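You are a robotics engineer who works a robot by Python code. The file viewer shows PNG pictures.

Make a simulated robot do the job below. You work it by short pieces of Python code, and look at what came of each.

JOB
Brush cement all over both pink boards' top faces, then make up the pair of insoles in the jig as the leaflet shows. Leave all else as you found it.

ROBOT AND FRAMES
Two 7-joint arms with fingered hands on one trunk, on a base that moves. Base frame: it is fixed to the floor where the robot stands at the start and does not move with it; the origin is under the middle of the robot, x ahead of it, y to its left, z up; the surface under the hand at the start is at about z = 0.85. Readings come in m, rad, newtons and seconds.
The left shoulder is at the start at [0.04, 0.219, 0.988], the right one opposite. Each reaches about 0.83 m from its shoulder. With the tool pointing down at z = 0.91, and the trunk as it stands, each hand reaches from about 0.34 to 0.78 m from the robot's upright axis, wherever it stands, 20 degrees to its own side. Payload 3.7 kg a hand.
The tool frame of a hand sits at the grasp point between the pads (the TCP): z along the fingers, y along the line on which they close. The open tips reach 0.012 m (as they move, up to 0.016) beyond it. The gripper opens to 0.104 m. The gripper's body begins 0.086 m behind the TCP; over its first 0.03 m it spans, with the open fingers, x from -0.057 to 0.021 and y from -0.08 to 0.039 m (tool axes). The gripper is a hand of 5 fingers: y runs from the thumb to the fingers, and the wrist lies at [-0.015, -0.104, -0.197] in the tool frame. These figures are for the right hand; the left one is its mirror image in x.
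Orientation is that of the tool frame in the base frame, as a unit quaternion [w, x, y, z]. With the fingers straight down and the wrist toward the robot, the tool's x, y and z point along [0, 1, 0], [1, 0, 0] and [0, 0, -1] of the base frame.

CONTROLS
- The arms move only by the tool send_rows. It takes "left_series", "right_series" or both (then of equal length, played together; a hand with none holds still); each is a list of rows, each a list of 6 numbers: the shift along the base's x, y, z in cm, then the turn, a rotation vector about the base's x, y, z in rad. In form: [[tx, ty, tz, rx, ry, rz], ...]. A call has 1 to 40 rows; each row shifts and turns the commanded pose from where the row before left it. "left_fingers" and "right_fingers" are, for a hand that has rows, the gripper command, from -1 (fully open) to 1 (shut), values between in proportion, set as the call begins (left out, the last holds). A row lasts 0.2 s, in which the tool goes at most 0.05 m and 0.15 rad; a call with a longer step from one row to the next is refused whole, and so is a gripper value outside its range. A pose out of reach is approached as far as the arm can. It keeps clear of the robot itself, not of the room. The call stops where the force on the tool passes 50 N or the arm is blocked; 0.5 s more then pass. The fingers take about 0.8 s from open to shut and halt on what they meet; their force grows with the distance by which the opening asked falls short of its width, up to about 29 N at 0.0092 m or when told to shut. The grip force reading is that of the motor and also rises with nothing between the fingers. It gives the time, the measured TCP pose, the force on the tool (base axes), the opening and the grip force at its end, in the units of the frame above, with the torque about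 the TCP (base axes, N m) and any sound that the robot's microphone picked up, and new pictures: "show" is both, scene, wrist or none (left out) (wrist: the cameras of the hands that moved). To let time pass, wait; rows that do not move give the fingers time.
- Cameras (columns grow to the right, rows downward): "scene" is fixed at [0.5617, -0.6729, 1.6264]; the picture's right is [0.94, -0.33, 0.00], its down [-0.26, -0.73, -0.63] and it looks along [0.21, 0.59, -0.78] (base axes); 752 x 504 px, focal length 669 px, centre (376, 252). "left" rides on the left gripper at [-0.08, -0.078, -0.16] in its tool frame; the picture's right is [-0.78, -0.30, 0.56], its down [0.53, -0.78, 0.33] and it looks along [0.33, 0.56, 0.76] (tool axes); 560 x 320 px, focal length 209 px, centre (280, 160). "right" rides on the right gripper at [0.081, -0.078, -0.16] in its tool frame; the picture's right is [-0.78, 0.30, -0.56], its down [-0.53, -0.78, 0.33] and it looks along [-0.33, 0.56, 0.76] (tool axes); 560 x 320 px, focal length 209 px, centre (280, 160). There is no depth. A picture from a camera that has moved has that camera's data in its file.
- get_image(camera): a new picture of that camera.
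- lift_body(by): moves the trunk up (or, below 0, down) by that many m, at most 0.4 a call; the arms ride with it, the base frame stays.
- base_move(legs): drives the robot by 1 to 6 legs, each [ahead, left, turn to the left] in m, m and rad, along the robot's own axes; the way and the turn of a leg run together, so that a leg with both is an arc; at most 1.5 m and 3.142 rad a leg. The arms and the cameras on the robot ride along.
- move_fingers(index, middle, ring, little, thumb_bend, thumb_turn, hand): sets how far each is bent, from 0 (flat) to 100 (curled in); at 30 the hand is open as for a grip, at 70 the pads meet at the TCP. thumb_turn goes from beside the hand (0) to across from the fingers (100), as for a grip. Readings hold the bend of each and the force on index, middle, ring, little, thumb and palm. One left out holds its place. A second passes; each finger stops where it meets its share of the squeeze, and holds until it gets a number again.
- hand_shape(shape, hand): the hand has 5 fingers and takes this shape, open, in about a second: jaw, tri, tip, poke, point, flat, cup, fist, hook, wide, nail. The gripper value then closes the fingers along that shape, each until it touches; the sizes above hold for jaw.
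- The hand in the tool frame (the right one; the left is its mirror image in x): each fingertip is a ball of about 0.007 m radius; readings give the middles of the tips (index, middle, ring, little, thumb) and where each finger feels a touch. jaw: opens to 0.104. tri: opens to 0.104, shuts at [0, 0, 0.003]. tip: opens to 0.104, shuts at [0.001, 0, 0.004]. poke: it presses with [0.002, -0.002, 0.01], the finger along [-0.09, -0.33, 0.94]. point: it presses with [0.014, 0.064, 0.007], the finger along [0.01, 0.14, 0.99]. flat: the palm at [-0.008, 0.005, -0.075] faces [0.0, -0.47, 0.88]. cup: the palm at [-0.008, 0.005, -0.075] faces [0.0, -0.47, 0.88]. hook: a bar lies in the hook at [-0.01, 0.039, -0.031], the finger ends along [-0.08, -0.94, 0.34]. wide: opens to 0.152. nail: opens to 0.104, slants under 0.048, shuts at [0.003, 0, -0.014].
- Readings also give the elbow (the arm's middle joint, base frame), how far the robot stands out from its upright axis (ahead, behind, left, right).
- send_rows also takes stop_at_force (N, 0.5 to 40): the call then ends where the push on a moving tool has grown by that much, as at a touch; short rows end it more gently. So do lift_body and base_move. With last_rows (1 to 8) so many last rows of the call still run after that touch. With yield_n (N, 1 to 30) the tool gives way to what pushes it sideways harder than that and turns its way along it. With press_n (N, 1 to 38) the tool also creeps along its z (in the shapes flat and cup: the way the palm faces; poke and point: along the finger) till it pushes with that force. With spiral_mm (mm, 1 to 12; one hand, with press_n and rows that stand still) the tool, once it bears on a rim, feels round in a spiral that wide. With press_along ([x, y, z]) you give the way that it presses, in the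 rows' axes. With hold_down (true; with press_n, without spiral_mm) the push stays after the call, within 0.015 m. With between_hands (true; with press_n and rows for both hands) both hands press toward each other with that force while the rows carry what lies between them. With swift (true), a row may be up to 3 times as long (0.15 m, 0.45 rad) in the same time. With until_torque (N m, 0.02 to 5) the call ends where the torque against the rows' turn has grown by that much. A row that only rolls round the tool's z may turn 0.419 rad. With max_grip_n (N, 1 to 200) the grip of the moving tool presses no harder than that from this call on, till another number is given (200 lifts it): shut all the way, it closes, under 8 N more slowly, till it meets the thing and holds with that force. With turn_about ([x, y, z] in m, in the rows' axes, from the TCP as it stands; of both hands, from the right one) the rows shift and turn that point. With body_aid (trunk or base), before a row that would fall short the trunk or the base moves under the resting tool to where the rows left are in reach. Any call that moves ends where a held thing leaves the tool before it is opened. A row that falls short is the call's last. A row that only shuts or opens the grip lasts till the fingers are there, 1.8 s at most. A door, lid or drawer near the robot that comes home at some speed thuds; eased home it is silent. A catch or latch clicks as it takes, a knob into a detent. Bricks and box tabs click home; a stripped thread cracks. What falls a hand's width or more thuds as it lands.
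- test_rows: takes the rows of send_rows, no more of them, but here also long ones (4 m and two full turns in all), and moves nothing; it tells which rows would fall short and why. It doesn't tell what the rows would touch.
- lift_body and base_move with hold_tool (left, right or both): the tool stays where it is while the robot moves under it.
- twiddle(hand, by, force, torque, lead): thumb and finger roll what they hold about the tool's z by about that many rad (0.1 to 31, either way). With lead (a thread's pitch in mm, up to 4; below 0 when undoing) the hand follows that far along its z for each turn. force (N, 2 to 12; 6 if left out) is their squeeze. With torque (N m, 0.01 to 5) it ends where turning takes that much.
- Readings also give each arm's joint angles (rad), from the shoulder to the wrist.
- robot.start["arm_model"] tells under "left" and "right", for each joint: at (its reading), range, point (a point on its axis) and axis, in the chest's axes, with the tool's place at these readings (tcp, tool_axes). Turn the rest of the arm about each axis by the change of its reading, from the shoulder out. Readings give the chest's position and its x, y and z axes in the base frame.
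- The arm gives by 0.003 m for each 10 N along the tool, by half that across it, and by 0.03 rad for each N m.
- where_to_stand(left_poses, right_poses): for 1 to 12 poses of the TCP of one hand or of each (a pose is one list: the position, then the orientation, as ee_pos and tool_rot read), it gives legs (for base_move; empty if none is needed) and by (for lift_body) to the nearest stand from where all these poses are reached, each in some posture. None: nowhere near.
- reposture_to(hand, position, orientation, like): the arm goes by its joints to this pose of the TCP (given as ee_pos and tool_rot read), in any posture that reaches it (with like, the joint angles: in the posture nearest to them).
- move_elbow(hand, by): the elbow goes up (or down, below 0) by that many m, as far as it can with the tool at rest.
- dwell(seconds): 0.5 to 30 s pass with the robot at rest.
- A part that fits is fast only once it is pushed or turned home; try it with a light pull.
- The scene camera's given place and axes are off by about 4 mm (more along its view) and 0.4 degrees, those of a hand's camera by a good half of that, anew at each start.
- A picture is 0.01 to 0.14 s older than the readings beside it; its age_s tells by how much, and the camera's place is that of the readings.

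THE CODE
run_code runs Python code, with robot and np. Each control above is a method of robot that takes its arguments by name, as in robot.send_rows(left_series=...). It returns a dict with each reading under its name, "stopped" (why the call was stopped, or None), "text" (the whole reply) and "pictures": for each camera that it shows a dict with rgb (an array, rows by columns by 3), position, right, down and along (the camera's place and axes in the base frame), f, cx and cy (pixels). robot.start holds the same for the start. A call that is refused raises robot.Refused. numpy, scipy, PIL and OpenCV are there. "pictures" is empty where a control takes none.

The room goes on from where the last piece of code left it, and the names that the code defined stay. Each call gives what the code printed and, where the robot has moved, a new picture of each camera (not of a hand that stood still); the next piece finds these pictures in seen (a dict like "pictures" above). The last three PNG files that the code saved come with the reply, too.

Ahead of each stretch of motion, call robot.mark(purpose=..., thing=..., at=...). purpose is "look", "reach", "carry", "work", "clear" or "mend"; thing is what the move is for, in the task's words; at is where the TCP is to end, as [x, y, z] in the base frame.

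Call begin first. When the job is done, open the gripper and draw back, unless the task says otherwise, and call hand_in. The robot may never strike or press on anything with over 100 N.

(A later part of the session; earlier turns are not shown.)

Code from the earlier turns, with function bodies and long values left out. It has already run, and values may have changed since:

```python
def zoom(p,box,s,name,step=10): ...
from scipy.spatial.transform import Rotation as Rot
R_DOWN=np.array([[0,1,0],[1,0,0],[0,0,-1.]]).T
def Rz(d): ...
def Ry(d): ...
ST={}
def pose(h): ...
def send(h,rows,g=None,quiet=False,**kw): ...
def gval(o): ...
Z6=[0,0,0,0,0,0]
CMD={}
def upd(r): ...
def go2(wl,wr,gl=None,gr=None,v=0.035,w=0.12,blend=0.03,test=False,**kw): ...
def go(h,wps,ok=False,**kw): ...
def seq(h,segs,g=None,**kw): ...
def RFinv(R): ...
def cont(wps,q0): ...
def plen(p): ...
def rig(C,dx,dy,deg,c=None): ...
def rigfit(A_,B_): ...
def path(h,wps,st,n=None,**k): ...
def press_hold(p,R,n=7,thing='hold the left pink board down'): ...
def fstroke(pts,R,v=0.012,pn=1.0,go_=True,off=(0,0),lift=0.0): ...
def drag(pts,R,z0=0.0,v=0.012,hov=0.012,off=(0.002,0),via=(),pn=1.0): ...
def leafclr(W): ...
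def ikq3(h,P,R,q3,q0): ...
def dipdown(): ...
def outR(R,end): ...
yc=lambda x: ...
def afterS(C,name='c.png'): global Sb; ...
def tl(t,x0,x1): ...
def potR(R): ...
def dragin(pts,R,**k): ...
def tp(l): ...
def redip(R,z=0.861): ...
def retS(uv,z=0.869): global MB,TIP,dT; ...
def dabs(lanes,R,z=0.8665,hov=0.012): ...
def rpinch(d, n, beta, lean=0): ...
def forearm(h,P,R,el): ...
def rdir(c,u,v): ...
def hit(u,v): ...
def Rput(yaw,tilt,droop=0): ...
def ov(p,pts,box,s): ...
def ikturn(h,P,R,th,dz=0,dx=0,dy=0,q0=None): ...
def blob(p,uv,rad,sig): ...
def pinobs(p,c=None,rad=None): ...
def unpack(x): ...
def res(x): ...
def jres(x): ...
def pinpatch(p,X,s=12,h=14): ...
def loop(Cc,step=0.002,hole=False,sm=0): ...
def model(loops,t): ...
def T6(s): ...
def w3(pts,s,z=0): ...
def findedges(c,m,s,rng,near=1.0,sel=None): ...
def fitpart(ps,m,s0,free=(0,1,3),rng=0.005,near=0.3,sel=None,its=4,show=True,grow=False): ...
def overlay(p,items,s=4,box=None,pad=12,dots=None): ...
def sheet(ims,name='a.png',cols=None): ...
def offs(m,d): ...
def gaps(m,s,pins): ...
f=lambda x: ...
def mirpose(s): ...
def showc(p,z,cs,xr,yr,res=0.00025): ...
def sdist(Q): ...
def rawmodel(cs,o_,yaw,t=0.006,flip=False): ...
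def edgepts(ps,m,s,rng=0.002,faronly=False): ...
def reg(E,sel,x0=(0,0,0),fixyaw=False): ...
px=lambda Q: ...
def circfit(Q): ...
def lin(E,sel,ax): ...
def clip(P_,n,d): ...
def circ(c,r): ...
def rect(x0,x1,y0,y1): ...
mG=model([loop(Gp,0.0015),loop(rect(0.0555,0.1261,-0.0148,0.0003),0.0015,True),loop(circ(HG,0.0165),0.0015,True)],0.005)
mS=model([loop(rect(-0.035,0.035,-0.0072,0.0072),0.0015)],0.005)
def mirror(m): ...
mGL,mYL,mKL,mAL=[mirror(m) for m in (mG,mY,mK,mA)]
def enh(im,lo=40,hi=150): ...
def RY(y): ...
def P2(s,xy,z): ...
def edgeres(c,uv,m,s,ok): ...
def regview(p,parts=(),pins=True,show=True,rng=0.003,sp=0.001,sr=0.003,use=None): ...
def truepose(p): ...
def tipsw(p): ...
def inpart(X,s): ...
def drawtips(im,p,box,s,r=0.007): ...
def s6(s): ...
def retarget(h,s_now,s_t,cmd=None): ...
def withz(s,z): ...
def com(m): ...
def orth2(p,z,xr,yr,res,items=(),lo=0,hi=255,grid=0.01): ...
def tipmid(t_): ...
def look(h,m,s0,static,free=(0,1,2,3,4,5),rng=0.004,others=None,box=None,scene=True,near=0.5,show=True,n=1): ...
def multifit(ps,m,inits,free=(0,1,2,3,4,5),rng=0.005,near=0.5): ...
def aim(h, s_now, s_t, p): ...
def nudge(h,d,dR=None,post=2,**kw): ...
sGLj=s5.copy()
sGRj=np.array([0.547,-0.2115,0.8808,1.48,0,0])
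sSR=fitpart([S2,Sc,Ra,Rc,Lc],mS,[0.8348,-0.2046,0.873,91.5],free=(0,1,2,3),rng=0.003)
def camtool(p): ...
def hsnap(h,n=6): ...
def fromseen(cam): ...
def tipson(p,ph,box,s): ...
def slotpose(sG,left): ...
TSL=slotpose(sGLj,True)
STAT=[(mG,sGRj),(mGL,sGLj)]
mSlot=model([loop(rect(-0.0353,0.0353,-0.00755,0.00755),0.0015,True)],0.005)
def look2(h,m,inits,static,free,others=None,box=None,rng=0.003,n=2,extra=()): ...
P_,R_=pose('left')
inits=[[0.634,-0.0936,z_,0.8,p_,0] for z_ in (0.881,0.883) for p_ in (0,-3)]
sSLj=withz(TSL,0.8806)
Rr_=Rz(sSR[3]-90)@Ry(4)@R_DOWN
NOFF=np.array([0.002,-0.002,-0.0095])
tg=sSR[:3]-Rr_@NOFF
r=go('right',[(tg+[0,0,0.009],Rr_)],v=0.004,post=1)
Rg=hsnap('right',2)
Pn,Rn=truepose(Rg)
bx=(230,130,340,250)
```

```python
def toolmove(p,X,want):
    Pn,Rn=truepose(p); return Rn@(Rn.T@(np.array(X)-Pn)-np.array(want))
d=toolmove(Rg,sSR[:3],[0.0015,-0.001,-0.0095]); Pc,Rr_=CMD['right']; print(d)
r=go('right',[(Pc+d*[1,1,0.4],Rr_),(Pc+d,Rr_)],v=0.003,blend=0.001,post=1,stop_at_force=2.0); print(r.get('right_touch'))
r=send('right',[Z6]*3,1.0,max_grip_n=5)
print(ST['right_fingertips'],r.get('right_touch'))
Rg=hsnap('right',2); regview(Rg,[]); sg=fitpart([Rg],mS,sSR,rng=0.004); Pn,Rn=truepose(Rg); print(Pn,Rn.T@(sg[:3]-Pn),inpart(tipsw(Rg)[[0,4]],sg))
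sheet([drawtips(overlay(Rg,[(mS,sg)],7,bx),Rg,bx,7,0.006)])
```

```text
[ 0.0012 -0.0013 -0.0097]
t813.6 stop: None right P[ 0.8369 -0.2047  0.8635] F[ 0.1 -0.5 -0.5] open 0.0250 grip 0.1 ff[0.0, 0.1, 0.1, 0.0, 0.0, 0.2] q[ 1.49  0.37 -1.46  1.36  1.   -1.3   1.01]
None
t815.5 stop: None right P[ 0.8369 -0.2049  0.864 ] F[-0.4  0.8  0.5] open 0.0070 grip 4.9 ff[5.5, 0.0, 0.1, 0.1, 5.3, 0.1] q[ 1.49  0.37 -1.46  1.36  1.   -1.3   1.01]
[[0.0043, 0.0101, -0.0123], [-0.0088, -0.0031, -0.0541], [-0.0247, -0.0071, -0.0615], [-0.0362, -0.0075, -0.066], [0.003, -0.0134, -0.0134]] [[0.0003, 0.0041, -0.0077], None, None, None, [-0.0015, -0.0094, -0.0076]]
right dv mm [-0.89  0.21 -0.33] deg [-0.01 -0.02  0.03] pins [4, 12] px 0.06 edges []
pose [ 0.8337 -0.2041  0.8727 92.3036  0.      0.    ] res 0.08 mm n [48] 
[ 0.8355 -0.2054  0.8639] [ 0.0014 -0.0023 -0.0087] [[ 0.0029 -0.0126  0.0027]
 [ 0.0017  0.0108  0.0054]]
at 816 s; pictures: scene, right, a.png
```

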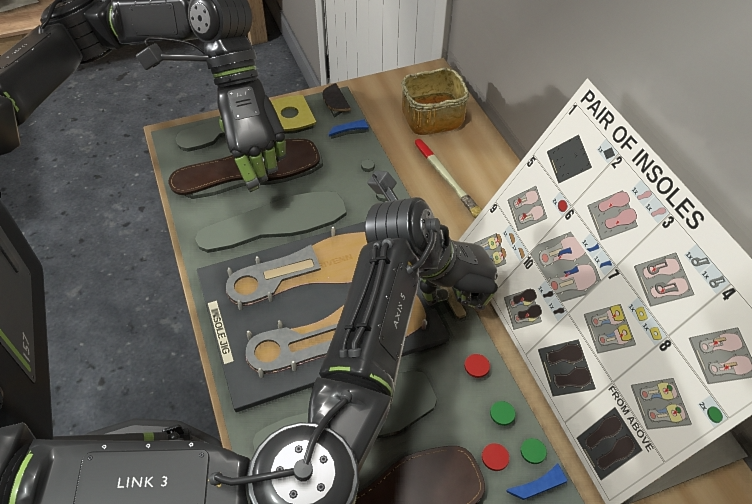

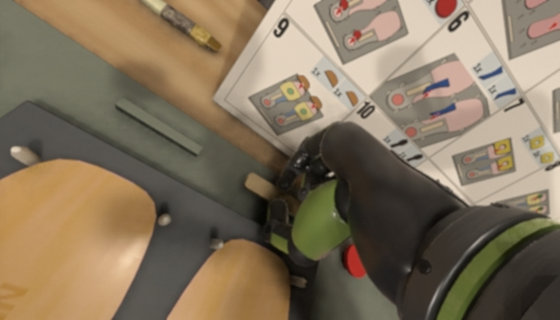

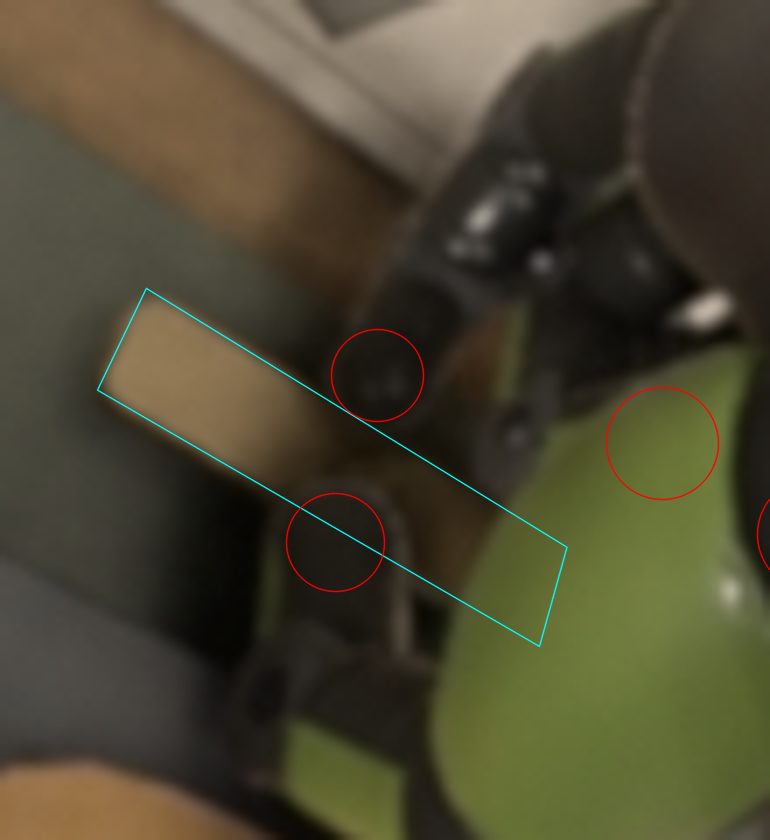

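```python
sg=s6(sg); sg[3]-=180
TSR=slotpose(sGRj,False); print(TSR)
Pt,Rt=retarget('right',sg,withz(TSR,0.8895)); print(Pt,Rot.from_matrix(Rt@R_DOWN.T).as_euler('ZYX',degrees=True))
robot.mark(purpose='carry',thing='wooden shank into the right slot',at=[float(x) for x in Pt])
Pc,Rr_=CMD['right']
r=seq('right',[([(Pc+[0,0,0.012],Rr_)],dict(v=0.005,ease=False)),([(Pc+[-0.005,0,0.045],Rr_),(Pt+[0.03,0,0.03],Rz(-10)@Rt),(Pt+[0,0,0.012],Rt)],dict(v=0.03,w=0.12,blend=0.02)),([(Pt,Rt)],dict(v=0.004))])
print(ST['right_fingertips'],r.get('right_touch'))
inits=[[TSR[0],TSR[1]+y_,z_,1.5,p_,0] for z_ in (0.8875,0.8895,0.891) for y_ in (-0.002,0.002) for p_ in (0,-4)]
s5=look2('right',mS,inits,STAT,(0,1,2,3,4),'left',(210,140,330,250),extra=[(mSlot,TSR)]); print(TSR)
```

```text
[ 0.638  -0.2164  0.8808  1.48    0.      0.    ]
[ 0.6418 -0.2128  0.8792] [90.8133  4.      0.    ]
t820.8 stop: None right P[ 0.6418 -0.2109  0.8787] F[-0.8 -0.8  0.4] open 0.0068 grip 4.7 ff[5.6, 0.1, 0.0, 0.0, 5.8, 0.0] q[ 1.37  0.7  -1.28  1.85  1.73 -1.25 -0.48]
[[0.0043, 0.0101, -0.0123], [-0.0087, -0.0032, -0.0561], [-0.0253, -0.005, -0.0635], [-0.0369, -0.0059, -0.0696], [0.003, -0.0134, -0.0134]] [[-0.0001, 0.0043, -0.0064], None, None, None, [-0.0017, -0.0086, -0.0072]]
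right dv mm [ 0.96  0.02 -0.23] deg [-0.03  0.04  0.13] pins [2, 3, 6, 7, 8, 9, 10, 11, 14, 15] px 0.16 edges [216, 358]
left dv mm [ 0.49 -0.99 -0.91] deg [0.1  0.08 0.13] pins [2, 3, 6, 7, 10, 11, 14, 15] px 0.13 edges [229, 296]
score 123 [ 0.6404 -0.2127  0.8896 -0.1655 -4.9405  0.    ]
tips [[-0.0033, 0.0133, 0.0015], [-0.0012, -0.01, 0.004]] tcp [ 0.6414 -0.2102  0.8792]
[ 0.638  -0.2164  0.8808  1.48    0.      0.    ]
at 821 s; pictures: scene, right, a.png
```

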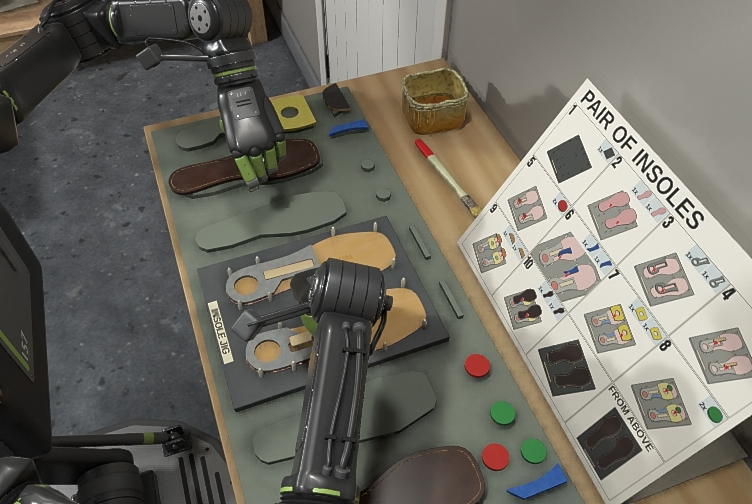

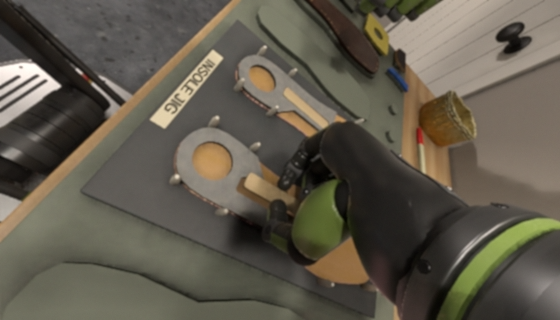

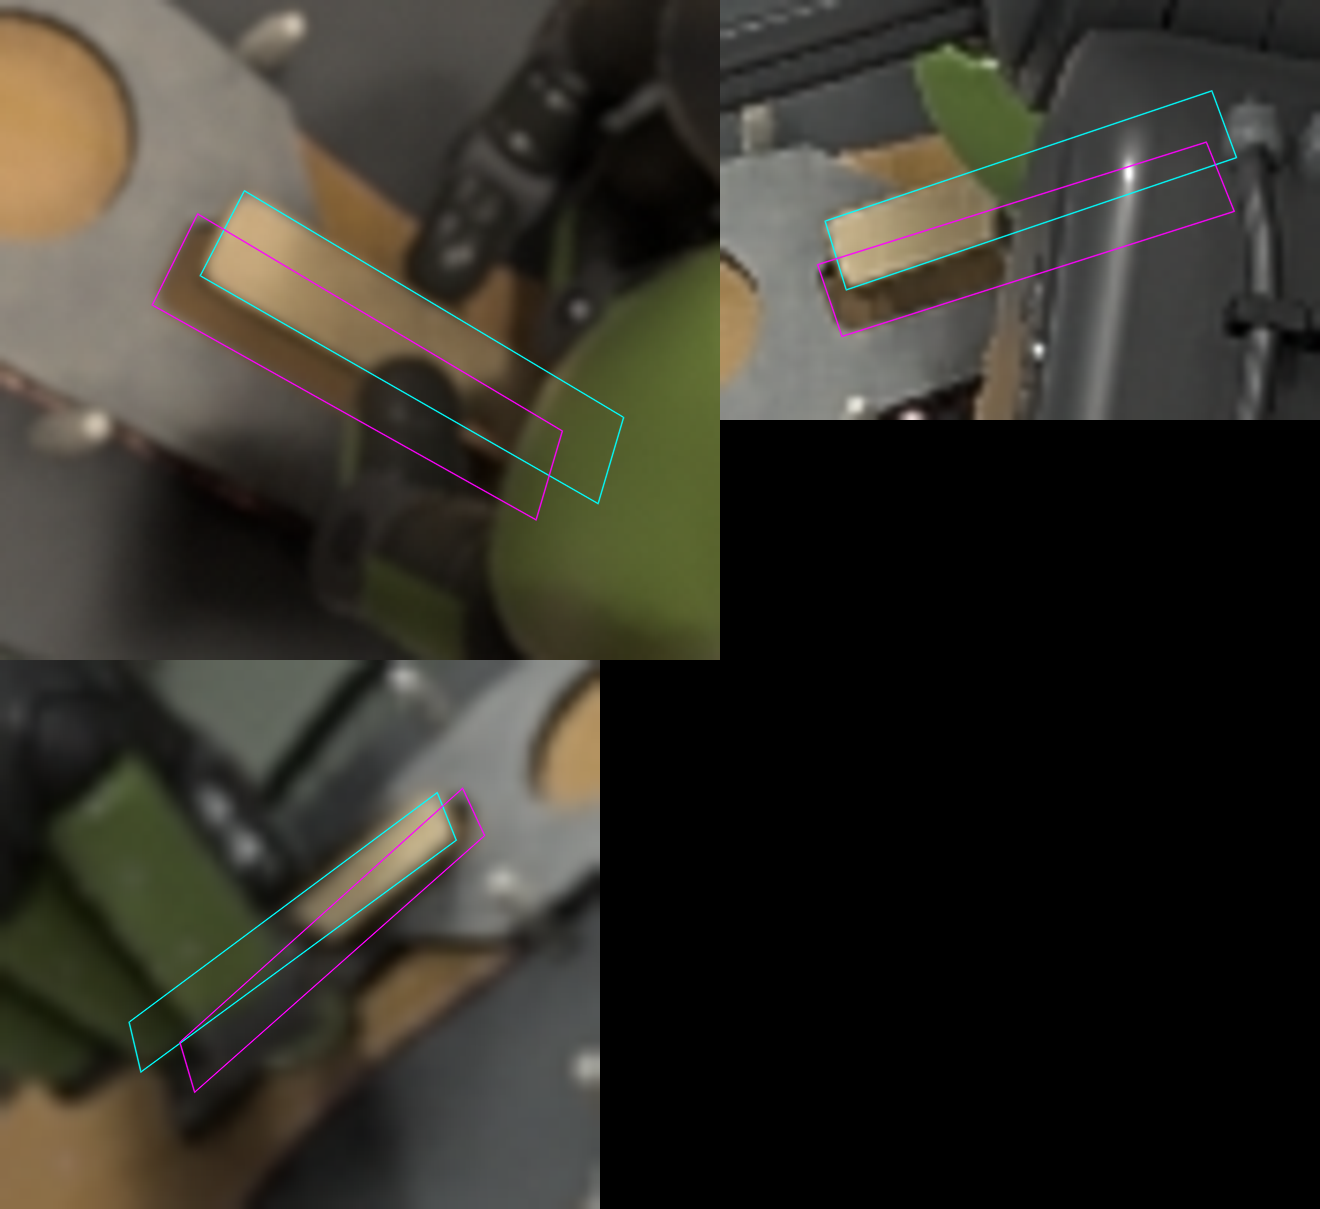

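```python
a=withz(TSR,0.8888); a[4]=-3.5
r=go('right',[retarget('right',s5,a)],v=0.002,w=0.02,post=2,quiet=True)
inits=[[TSR[0],TSR[1]+y_,z_,1.5,p_,0] for z_ in (0.8875,0.8895) for y_ in (-0.001,0.001) for p_ in (-2,-5)]
s5=look2('right',mS,inits,STAT,(0,1,2,3,4),'left',(210,140,330,250),extra=[(mSlot,TSR)]); print(TSR)
print('ends',w3(np.array([[-0.035,0],[0.035,0]]),s5),w3(np.array([[-0.035,0],[0.035,0]]),TSR))
s_=fitpart(look.ps,mG,sGRj,near=0.5,rng=0.002)
```

```text
right dv mm [-0.86  0.41 -0.65] deg [-0.08  0.08 -0.05] pins [1, 2, 3, 6, 7, 9, 10, 11, 14, 15] px 0.18 edges [238, 349]
left dv mm [ 0.42 -1.12 -1.12] deg [0.05 0.01 0.12] pins [2, 3, 6, 7, 10, 11, 14, 15] px 0.13 edges [251, 297]
score 126 [ 0.6374 -0.2171  0.8894  1.0712 -3.6355  0.    ]
tips [[-0.0033, 0.0134, 0.0013], [-0.0011, -0.0099, 0.0039]] tcp [ 0.6381 -0.2145  0.8788]
[ 0.638  -0.2164  0.8808  1.48    0.      0.    ]
ends [[ 0.6024 -0.2178  0.8872]
 [ 0.6723 -0.2165  0.8916]] [[ 0.603  -0.2173  0.8808]
 [ 0.6729 -0.2155  0.8808]]
pose [ 0.547  -0.2117  0.8808  1.6069  0.      0.    ] res 0.25 mm n [237, 217, 250]
at 822 s; pictures: scene, right, a.png
```

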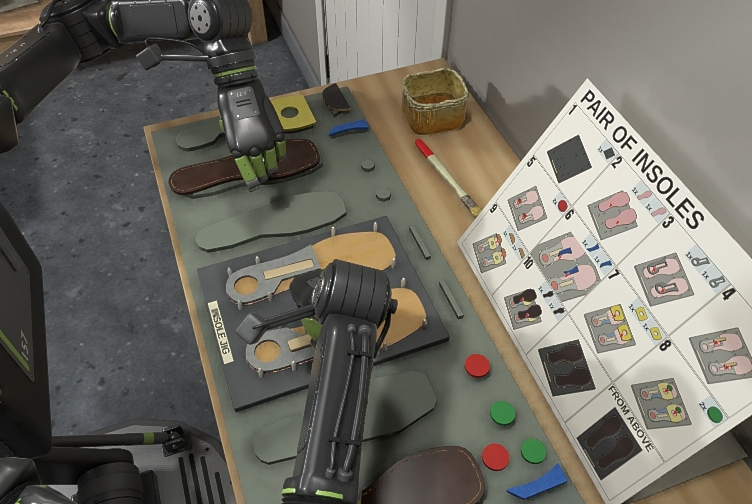

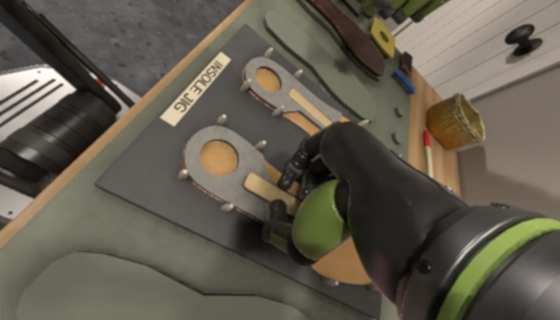

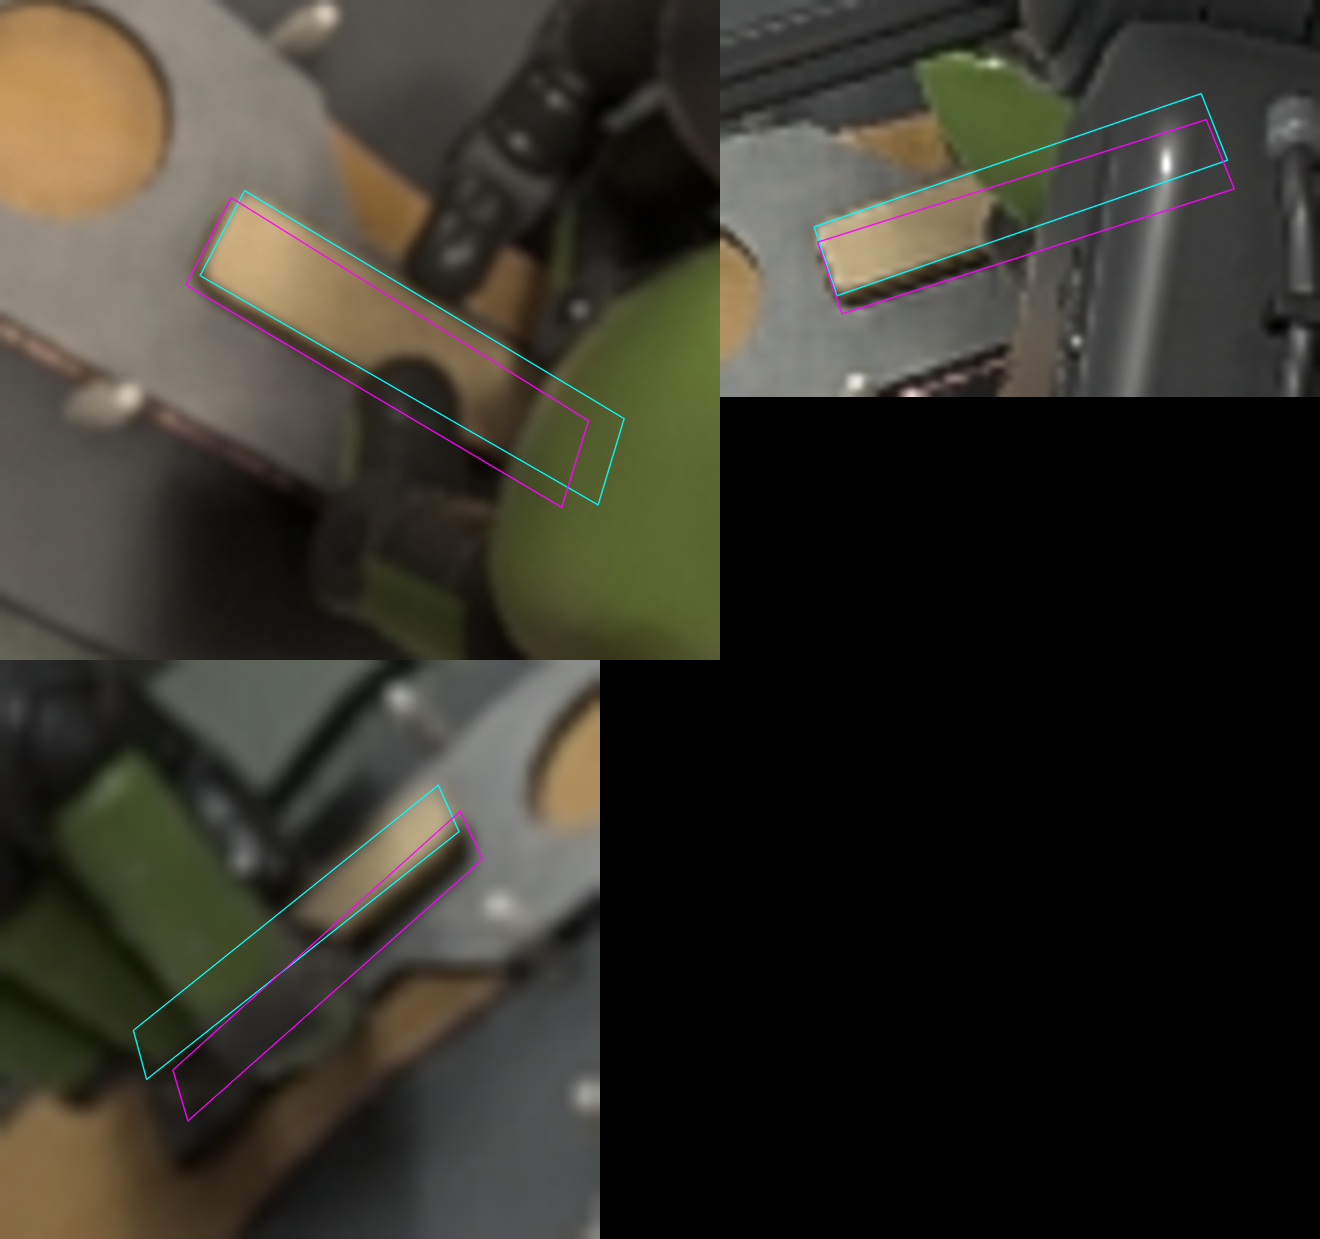

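```python
a=withz(TSR,0.8885); a[4]=-3.6; a[0]+=0.0005
b=withz(TSR,0.8858); b[4]=-3.4; b[0]+=0.0003
c_=withz(TSR,0.8838); c_[4]=-0.8; c_[0]-=0.0002
wps=[retarget('right',s5,x) for x in (a,b,c_)]
r=go('right',wps,v=0.001,w=0.02,blend=0.0003,post=1,stop_at_force=2.0)
print(ST['right_fingertips'],r.get('right_touch'))
inits=[[TSR[0],TSR[1],z_,1.5,p_,0] for z_ in (0.883,0.885,0.887) for p_ in (0,-3)]
s5=look2('right',mS,inits,STAT,(0,1,2,3,4),'left',(210,140,330,250),extra=[(mSlot,TSR)]); print(TSR)
print('ends',w3(np.array([[-0.035,0],[0.035,0]]),s5),w3(np.array([[-0.035,0],[0.035,0]]),TSR))
s_=fitpart(look.ps,mG,sGRj,near=0.5,rng=0.002)
```

```text
t824.3 stop: stopped in row 8 (right hand): the force on the tool changed by as much as was asked; the commanded pose now lies on the row's line, as far along as the tool got right P[ 0.6385 -0.2139  0.8751] F[-0.2 -0.6  2.8] open 0.0065 grip 4.3 ff[7.3, 0.0, 0.1, 0.0, 5.3, 0.0] q[ 1.36  0.68 -1.28  1.8   1.79 -1.3  -0.54]
[[0.0039, 0.0099, -0.0125], [-0.0087, -0.0032, -0.0561], [-0.0253, -0.005, -0.0635], [-0.0369, -0.0059, -0.0696], [0.003, -0.0134, -0.0134]] [[0.0006, 0.0077, -0.0069], None, None, None, [-0.0009, -0.0092, -0.0079]]
right dv mm [ 0.39 -0.03 -0.5 ] deg [-0.19  0.03  0.08] pins [1, 2, 3, 6, 7, 9, 10, 11, 14, 15] px 0.22 edges [260, 347]
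left dv mm [ 0.57 -0.99 -0.82] deg [0.13 0.1  0.06] pins [2, 3, 6, 7, 10, 11, 14, 15] px 0.10 edges [256, 296]
score 134 [ 0.6382 -0.2158  0.8844  0.3233 -6.8405  0.    ]
tips [[-0.0027, 0.0125, 0.0028], [-0.0002, -0.0106, 0.005]] tcp [ 0.6387 -0.2139  0.8748]
[ 0.638  -0.2164  0.8808  1.48    0.      0.    ]
ends [[ 0.6035 -0.216   0.8803]
 [ 0.673  -0.2156  0.8886]] [[ 0.603  -0.2173  0.8808]
 [ 0.6729 -0.2155  0.8808]]
pose [ 0.547  -0.212   0.8808  2.0661  0.      0.    ] res 0.29 mm n [263, 225, 250]
at 824 s; pictures: scene, right, a.png
```

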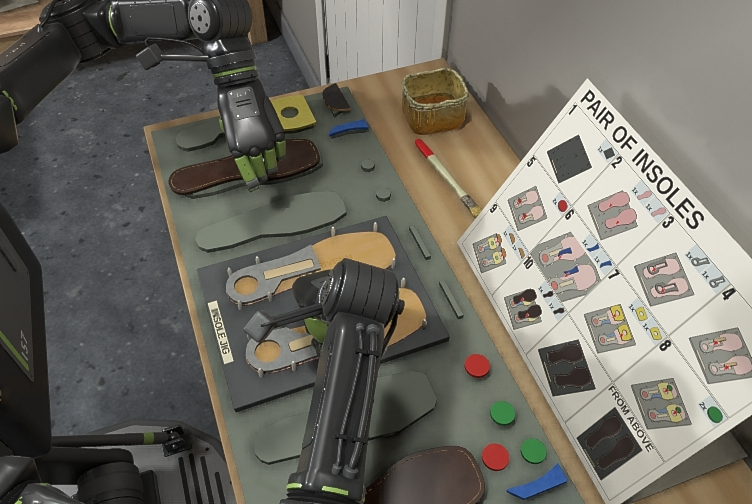

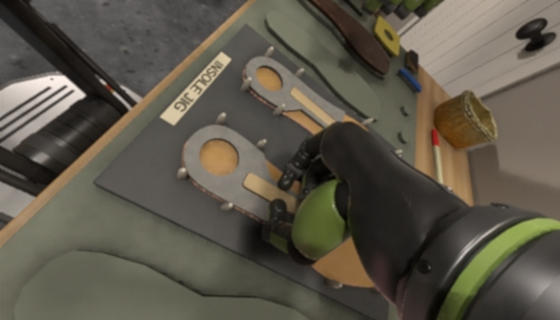

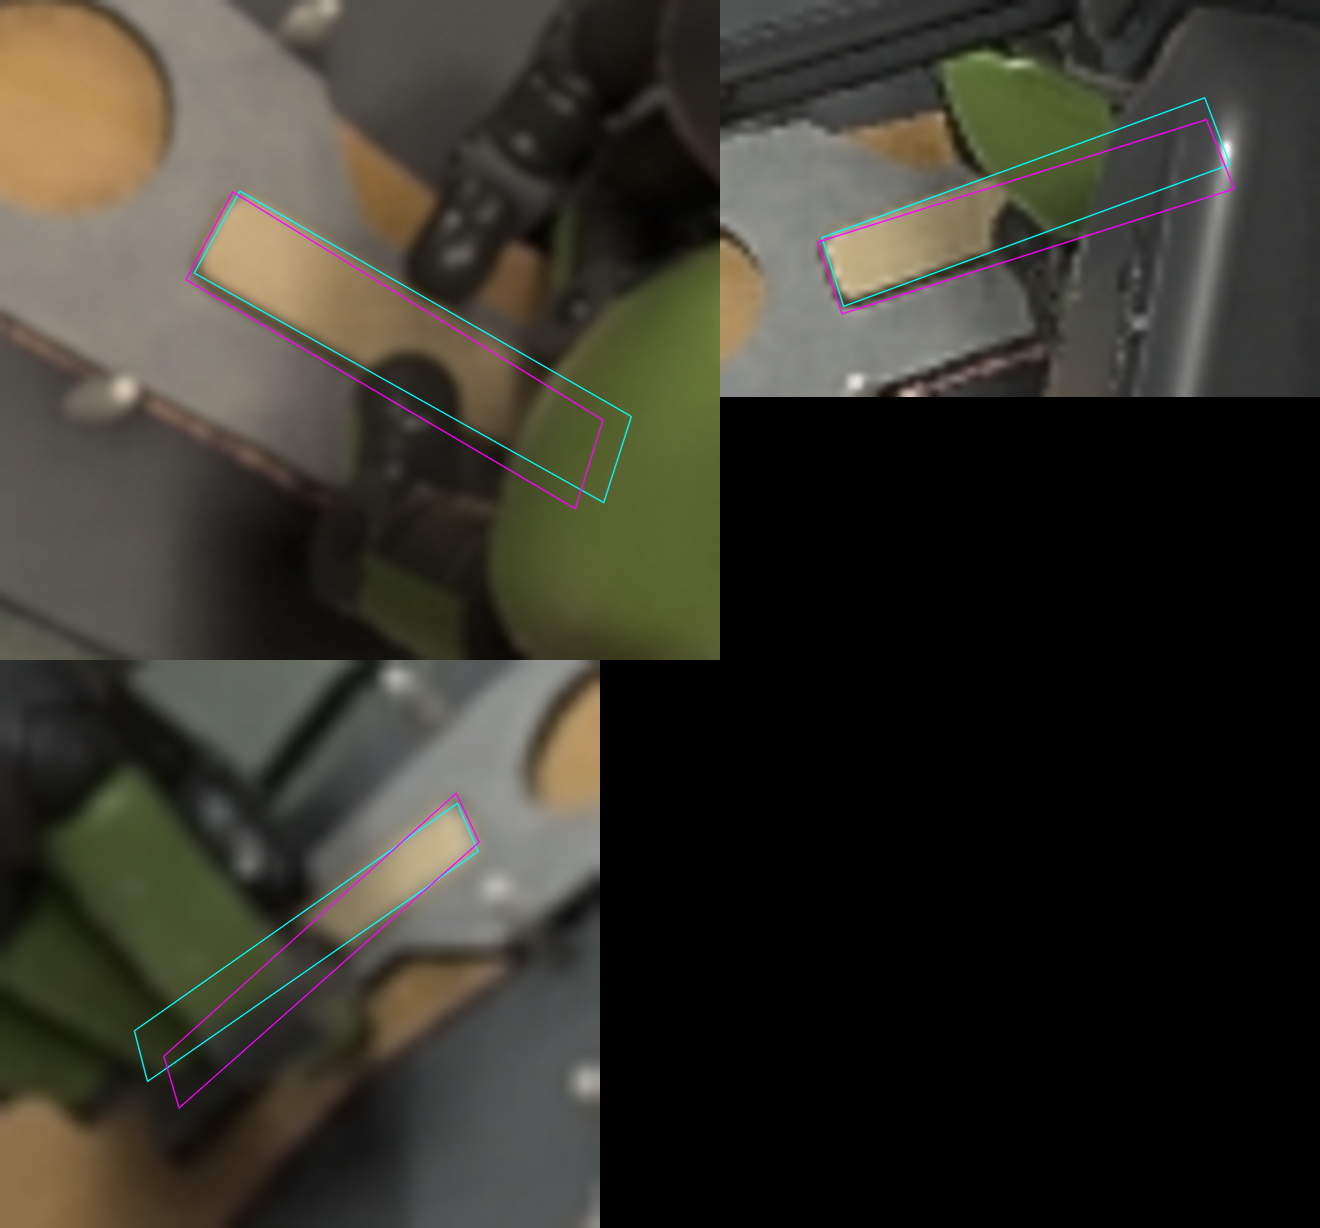

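```python
ps=look.ps
for it in range(2):
    for p_ in (ps[0],ps[2]): regview(p_,[(mGL,sGLj),(mS,sSLj)] if it==0 else [(mGL,sGLj),(mS,sSLj),(mG,sGRj)])
    sGRj=fitpart(ps,mG,sGRj,near=0.5,rng=0.002)
TSR=slotpose(sGRj,False)
inits=[[TSR[0],TSR[1],z_,1.5,p_,r_] for z_ in (0.8835,0.885) for p_ in (-3,-6) for r_ in (0,)]
for fr in((0,1,2,3,4),(0,1,2,3,4,5)):
    s5=multifit(ps,mS,inits,free=fr,rng=0.002); print(inpart(w3(np.array([[-0.035,0],[0,0],[0.035,0]]),s5),TSR))
sheet([zoom(ps[0],(232,160,312,230),10,None),zoom(ps[2],(262,85,312,125),12,None)])
```

```text
right dv mm [ 0.48 -0.09 -0.5 ] deg [-0.11 -0.08  0.11] pins [1, 2, 3, 6, 7, 9, 10, 11, 14, 15] px 0.17 edges [353, 97]
left dv mm [ 0.45 -1.38 -0.97] deg [ 0.17 -0.02  0.1 ] pins [2, 3, 6, 7, 10, 11, 14, 15] px 0.08 edges [299, 87]
pose [ 0.5471 -0.2122  0.8808  2.2601  0.      0.    ] res 0.28 mm n [265, 229, 249] 
right dv mm [ 0.46 -0.05 -0.49] deg [-0.13 -0.07  0.09] pins [1, 2, 3, 6, 7, 9, 10, 11, 14, 15] px 0.18 edges [353, 97, 263]
left dv mm [ 0.55 -1.16 -0.71] deg [0.17 0.1  0.08] pins [2, 3, 6, 7, 10, 11, 14, 15] px 0.12 edges [299, 87, 246]
pose [ 0.5471 -0.2121  0.8808  2.1916  0.      0.    ] res 0.29 mm n [264, 225, 250] 
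score 135 [ 0.6383 -0.2158  0.8844  0.3306 -6.834   0.    ]
[[-0.0345  0.0012 -0.0005]
 [ 0.0002  0.0001  0.0036]
 [ 0.0349 -0.0011  0.0078]]
score 142 [ 0.6382 -0.2158  0.8845  0.3168 -6.9095 -1.956 ]
[[-0.0346  0.0013 -0.0005]
 [ 0.0002  0.0001  0.0037]
 [ 0.0349 -0.001   0.0079]]
at 824 s; pictures: a.png
```

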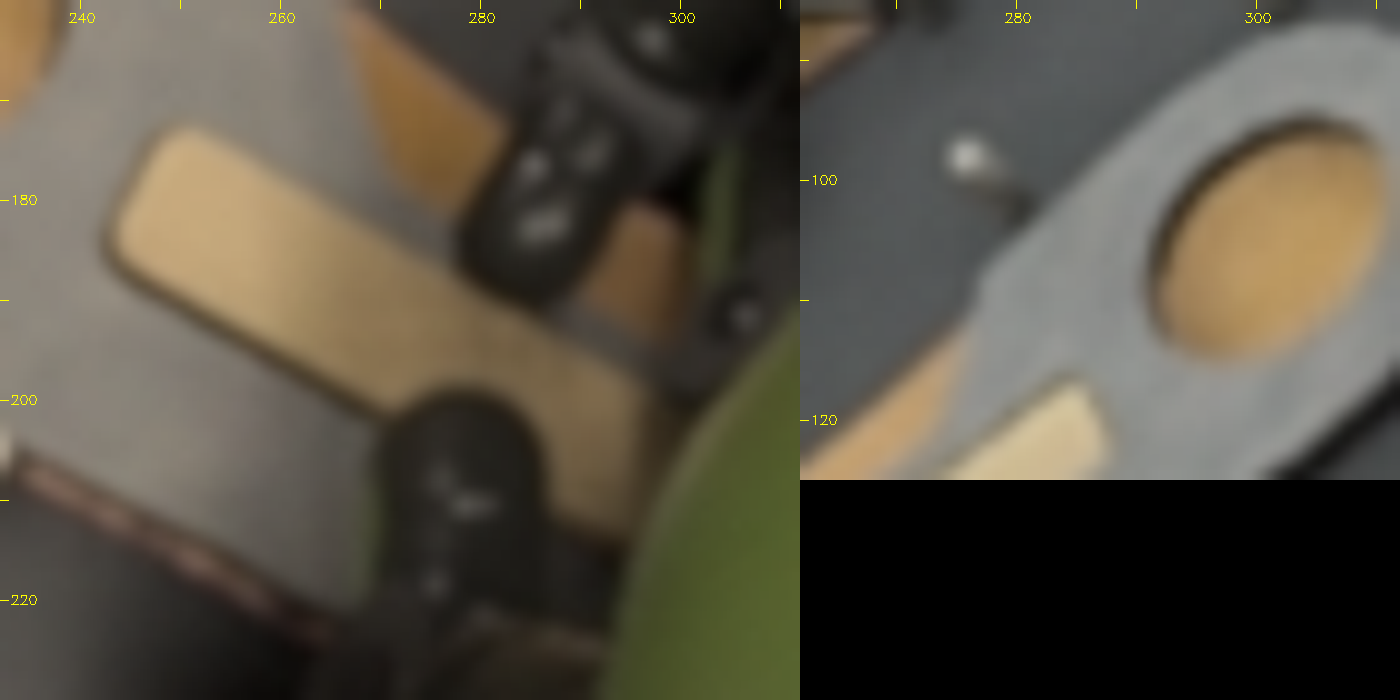

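```python
r=nudge('right',[-0.0003,0.0001,0.0008],Rz(1.6))
print(r.get('right_touch'))
STAT2=[(mGL,sGLj),(mS,sSLj)]
inits=[[TSR[0],TSR[1],z_,1.8,p_,0] for z_ in (0.883,0.885) for p_ in (0,-3,-6)]
s5=look2('right',mS,inits,STAT2,(0,1,2,3,4),'left',(210,140,330,250),extra=[(mSlot,TSR)])
sGRj=fitpart(look.ps,mG,sGRj,near=0.5,rng=0.002); TSR=slotpose(sGRj,False); print(inpart(w3(np.array([[-0.035,0],[0,0],[0.035,0]]),s5),TSR))
```

```text
asked [-0.3  0.1  0.8] got [-1.7 -0.7 -0.3] F [0.9, -0.3, 0.3] ff [6.1, 0.1, 0.0, 0.1, 5.7, 0.1] None
[[-0.0004, 0.0054, -0.0071], None, None, None, [-0.0011, -0.0088, -0.0068]]
right dv mm [ 0.75 -0.03  0.41] deg [-0.01  0.01  0.11] pins [0, 1, 2, 3, 6, 7, 9, 10, 11, 14, 15] px 0.16 edges [340, 87]
left dv mm [ 0.37 -1.38 -0.97] deg [ 0.15 -0.03  0.13] pins [2, 3, 6, 7, 10, 11, 14, 15] px 0.11 edges [299, 87]
score 126 [ 0.6376 -0.2154  0.8842  2.8295 -5.9206  0.    ]
tips [[-0.0018, 0.0123, 0.0032], [-0.0001, -0.0113, 0.0075]] tcp [ 0.638  -0.2139  0.8751]
pose [ 0.5465 -0.2119  0.8808  1.9782  0.      0.    ] res 0.30 mm n [259, 245, 245] 
[[-0.0347  0.0001 -0.0002]
 [ 0.0001  0.0006  0.0034]
 [ 0.0349  0.0011  0.0071]]
at 825 s; pictures: scene, a.png
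```

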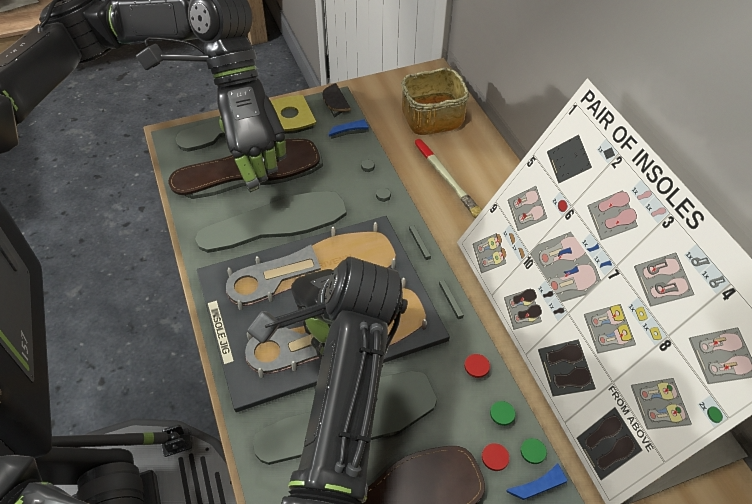

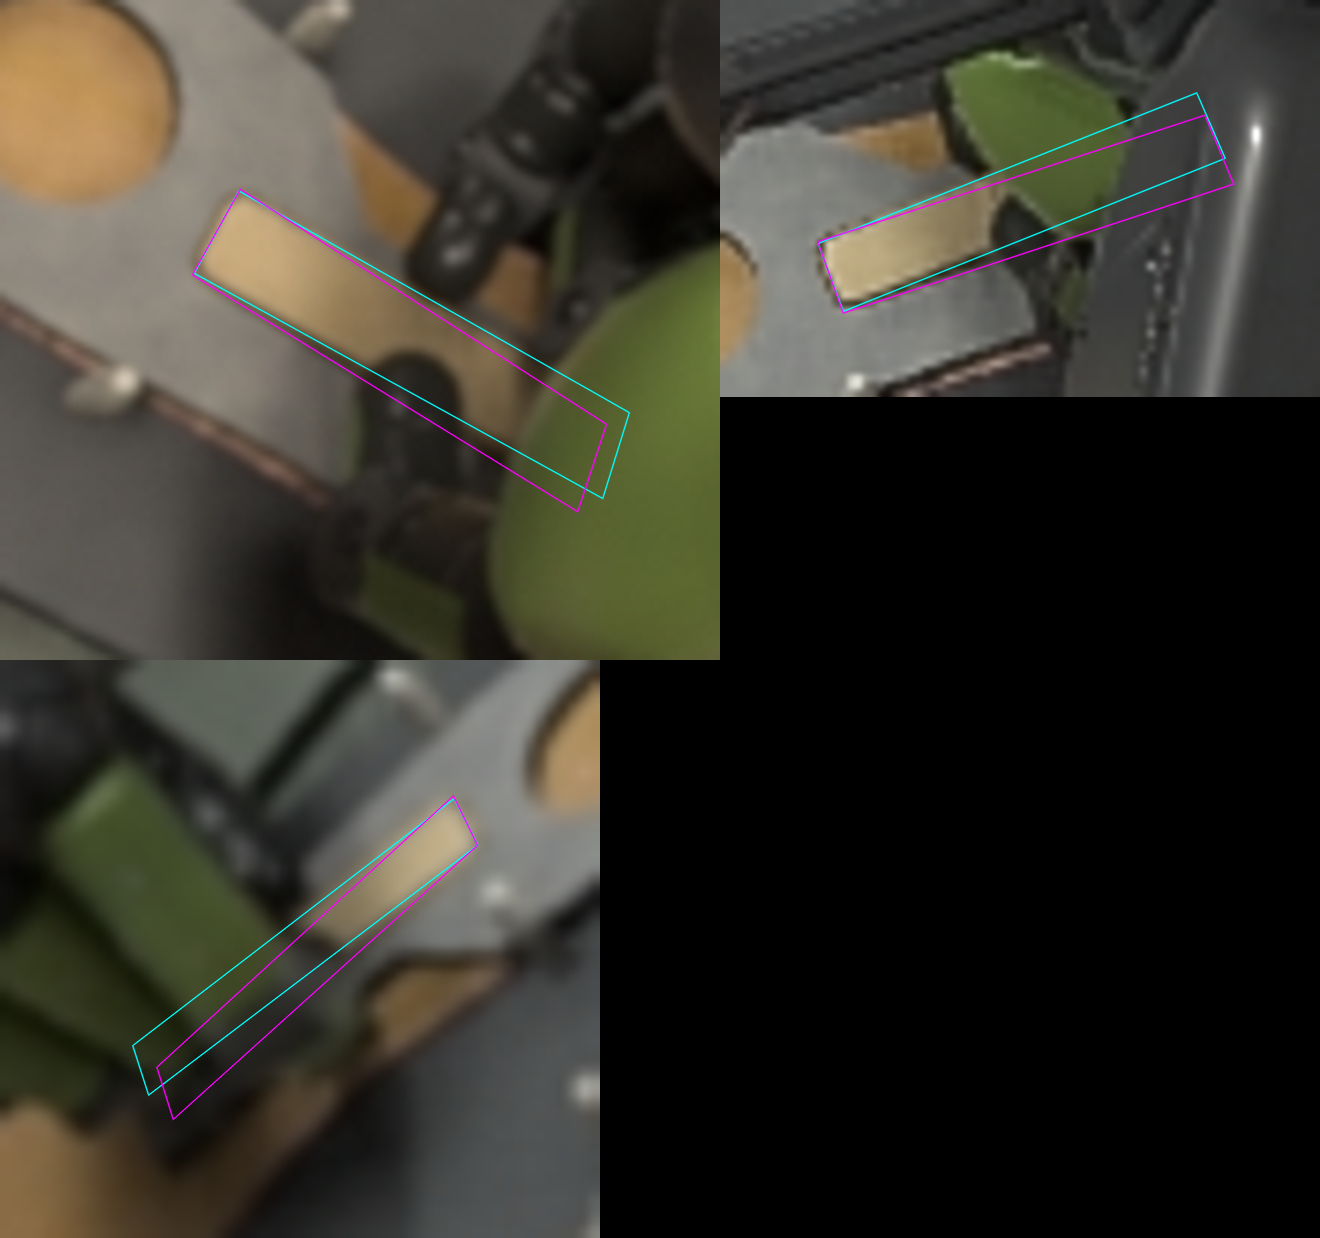

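```python
r=nudge('right',[0,-0.0007,-0.0002],Rz(-0.7),post=1)
robot.mark(purpose='clear',thing='wooden shank in the right slot',at=[0.638,-0.214,0.905])
r=send('right',[Z6,[0,0,0.05,0,0,0]],gval(0.02),max_grip_n=200)
P_,R_=CMD['right']; CMD['right']=(P_+[0,0,0.0005],R_)
r=go('right',[(P_+[0,0,0.03],RY(91.7))],v=0.012)
inits=[[TSR[0],TSR[1],z_,1.8,p_,0] for z_ in (0.881,0.883) for p_ in (0,-3)]
s5=look2('right',mS,inits,STAT2,(0,1,2,3,4),'left',(180,130,320,260),extra=[(mSlot,TSR)])
sGRj=fitpart(look.ps,mG,sGRj,near=0.5,rng=0.002); TSR=slotpose(sGRj,False); print(inpart(w3(np.array([[-0.035,0],[0,0],[0.035,0]]),s5),TSR))
```

```text
asked [ 0.  -0.7 -0.2] got [ 0.1 -0.4  0.1] F [-0.4, -0.1, 0.3] ff [5.7, 0.0, 0.0, 0.0, 5.7, 0.0] None
t827.6 stop: None right P[ 0.6375 -0.2147  0.8748] F[-0.1 -0.4 -0.6] open 0.0199 grip 0.0 ff[0.0, 0.0, 0.1, 0.0, 0.0, 0.1] q[ 1.35  0.68 -1.27  1.79  1.81 -1.31 -0.56]
t828.8 stop: None right P[ 0.6368 -0.2156  0.9043] F[-0.1 -0.7 -0.5] open 0.0194 grip 0.1 ff[0.1, 0.0, 0.0, 0.0, 0.0, 0.0] q[ 1.36  0.74 -1.21  1.87  1.8  -1.25 -0.52]
right dv mm [-0.11 -0.21 -0.15] deg [-0.06  0.16  0.01] pins [2, 3, 6, 7, 8, 9, 10, 11, 14, 15] px 0.13 edges [347, 100]
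left dv mm [ 0.5  -1.49 -0.97] deg [0.18 0.02 0.09] pins [2, 3, 6, 7, 9, 10, 11, 14, 15] px 0.11 edges [306, 87]
score 144 [ 0.6375 -0.2159  0.8802  3.1568  0.5714  0.    ]
tips [[-0.0016, 0.0186, 0.0373], [-0.0028, -0.0161, 0.0406]] tcp [ 0.6378 -0.2147  0.9047]
pose [ 0.5465 -0.2123  0.8808  2.6871  0.      0.    ] res 0.30 mm n [298, 244, 332] 
[[-0.0351 -0.0009 -0.0002]
 [-0.0001 -0.0006 -0.0006]
 [ 0.0349 -0.0003 -0.0009]]
at 829 s; pictures: scene, right, a.png
```

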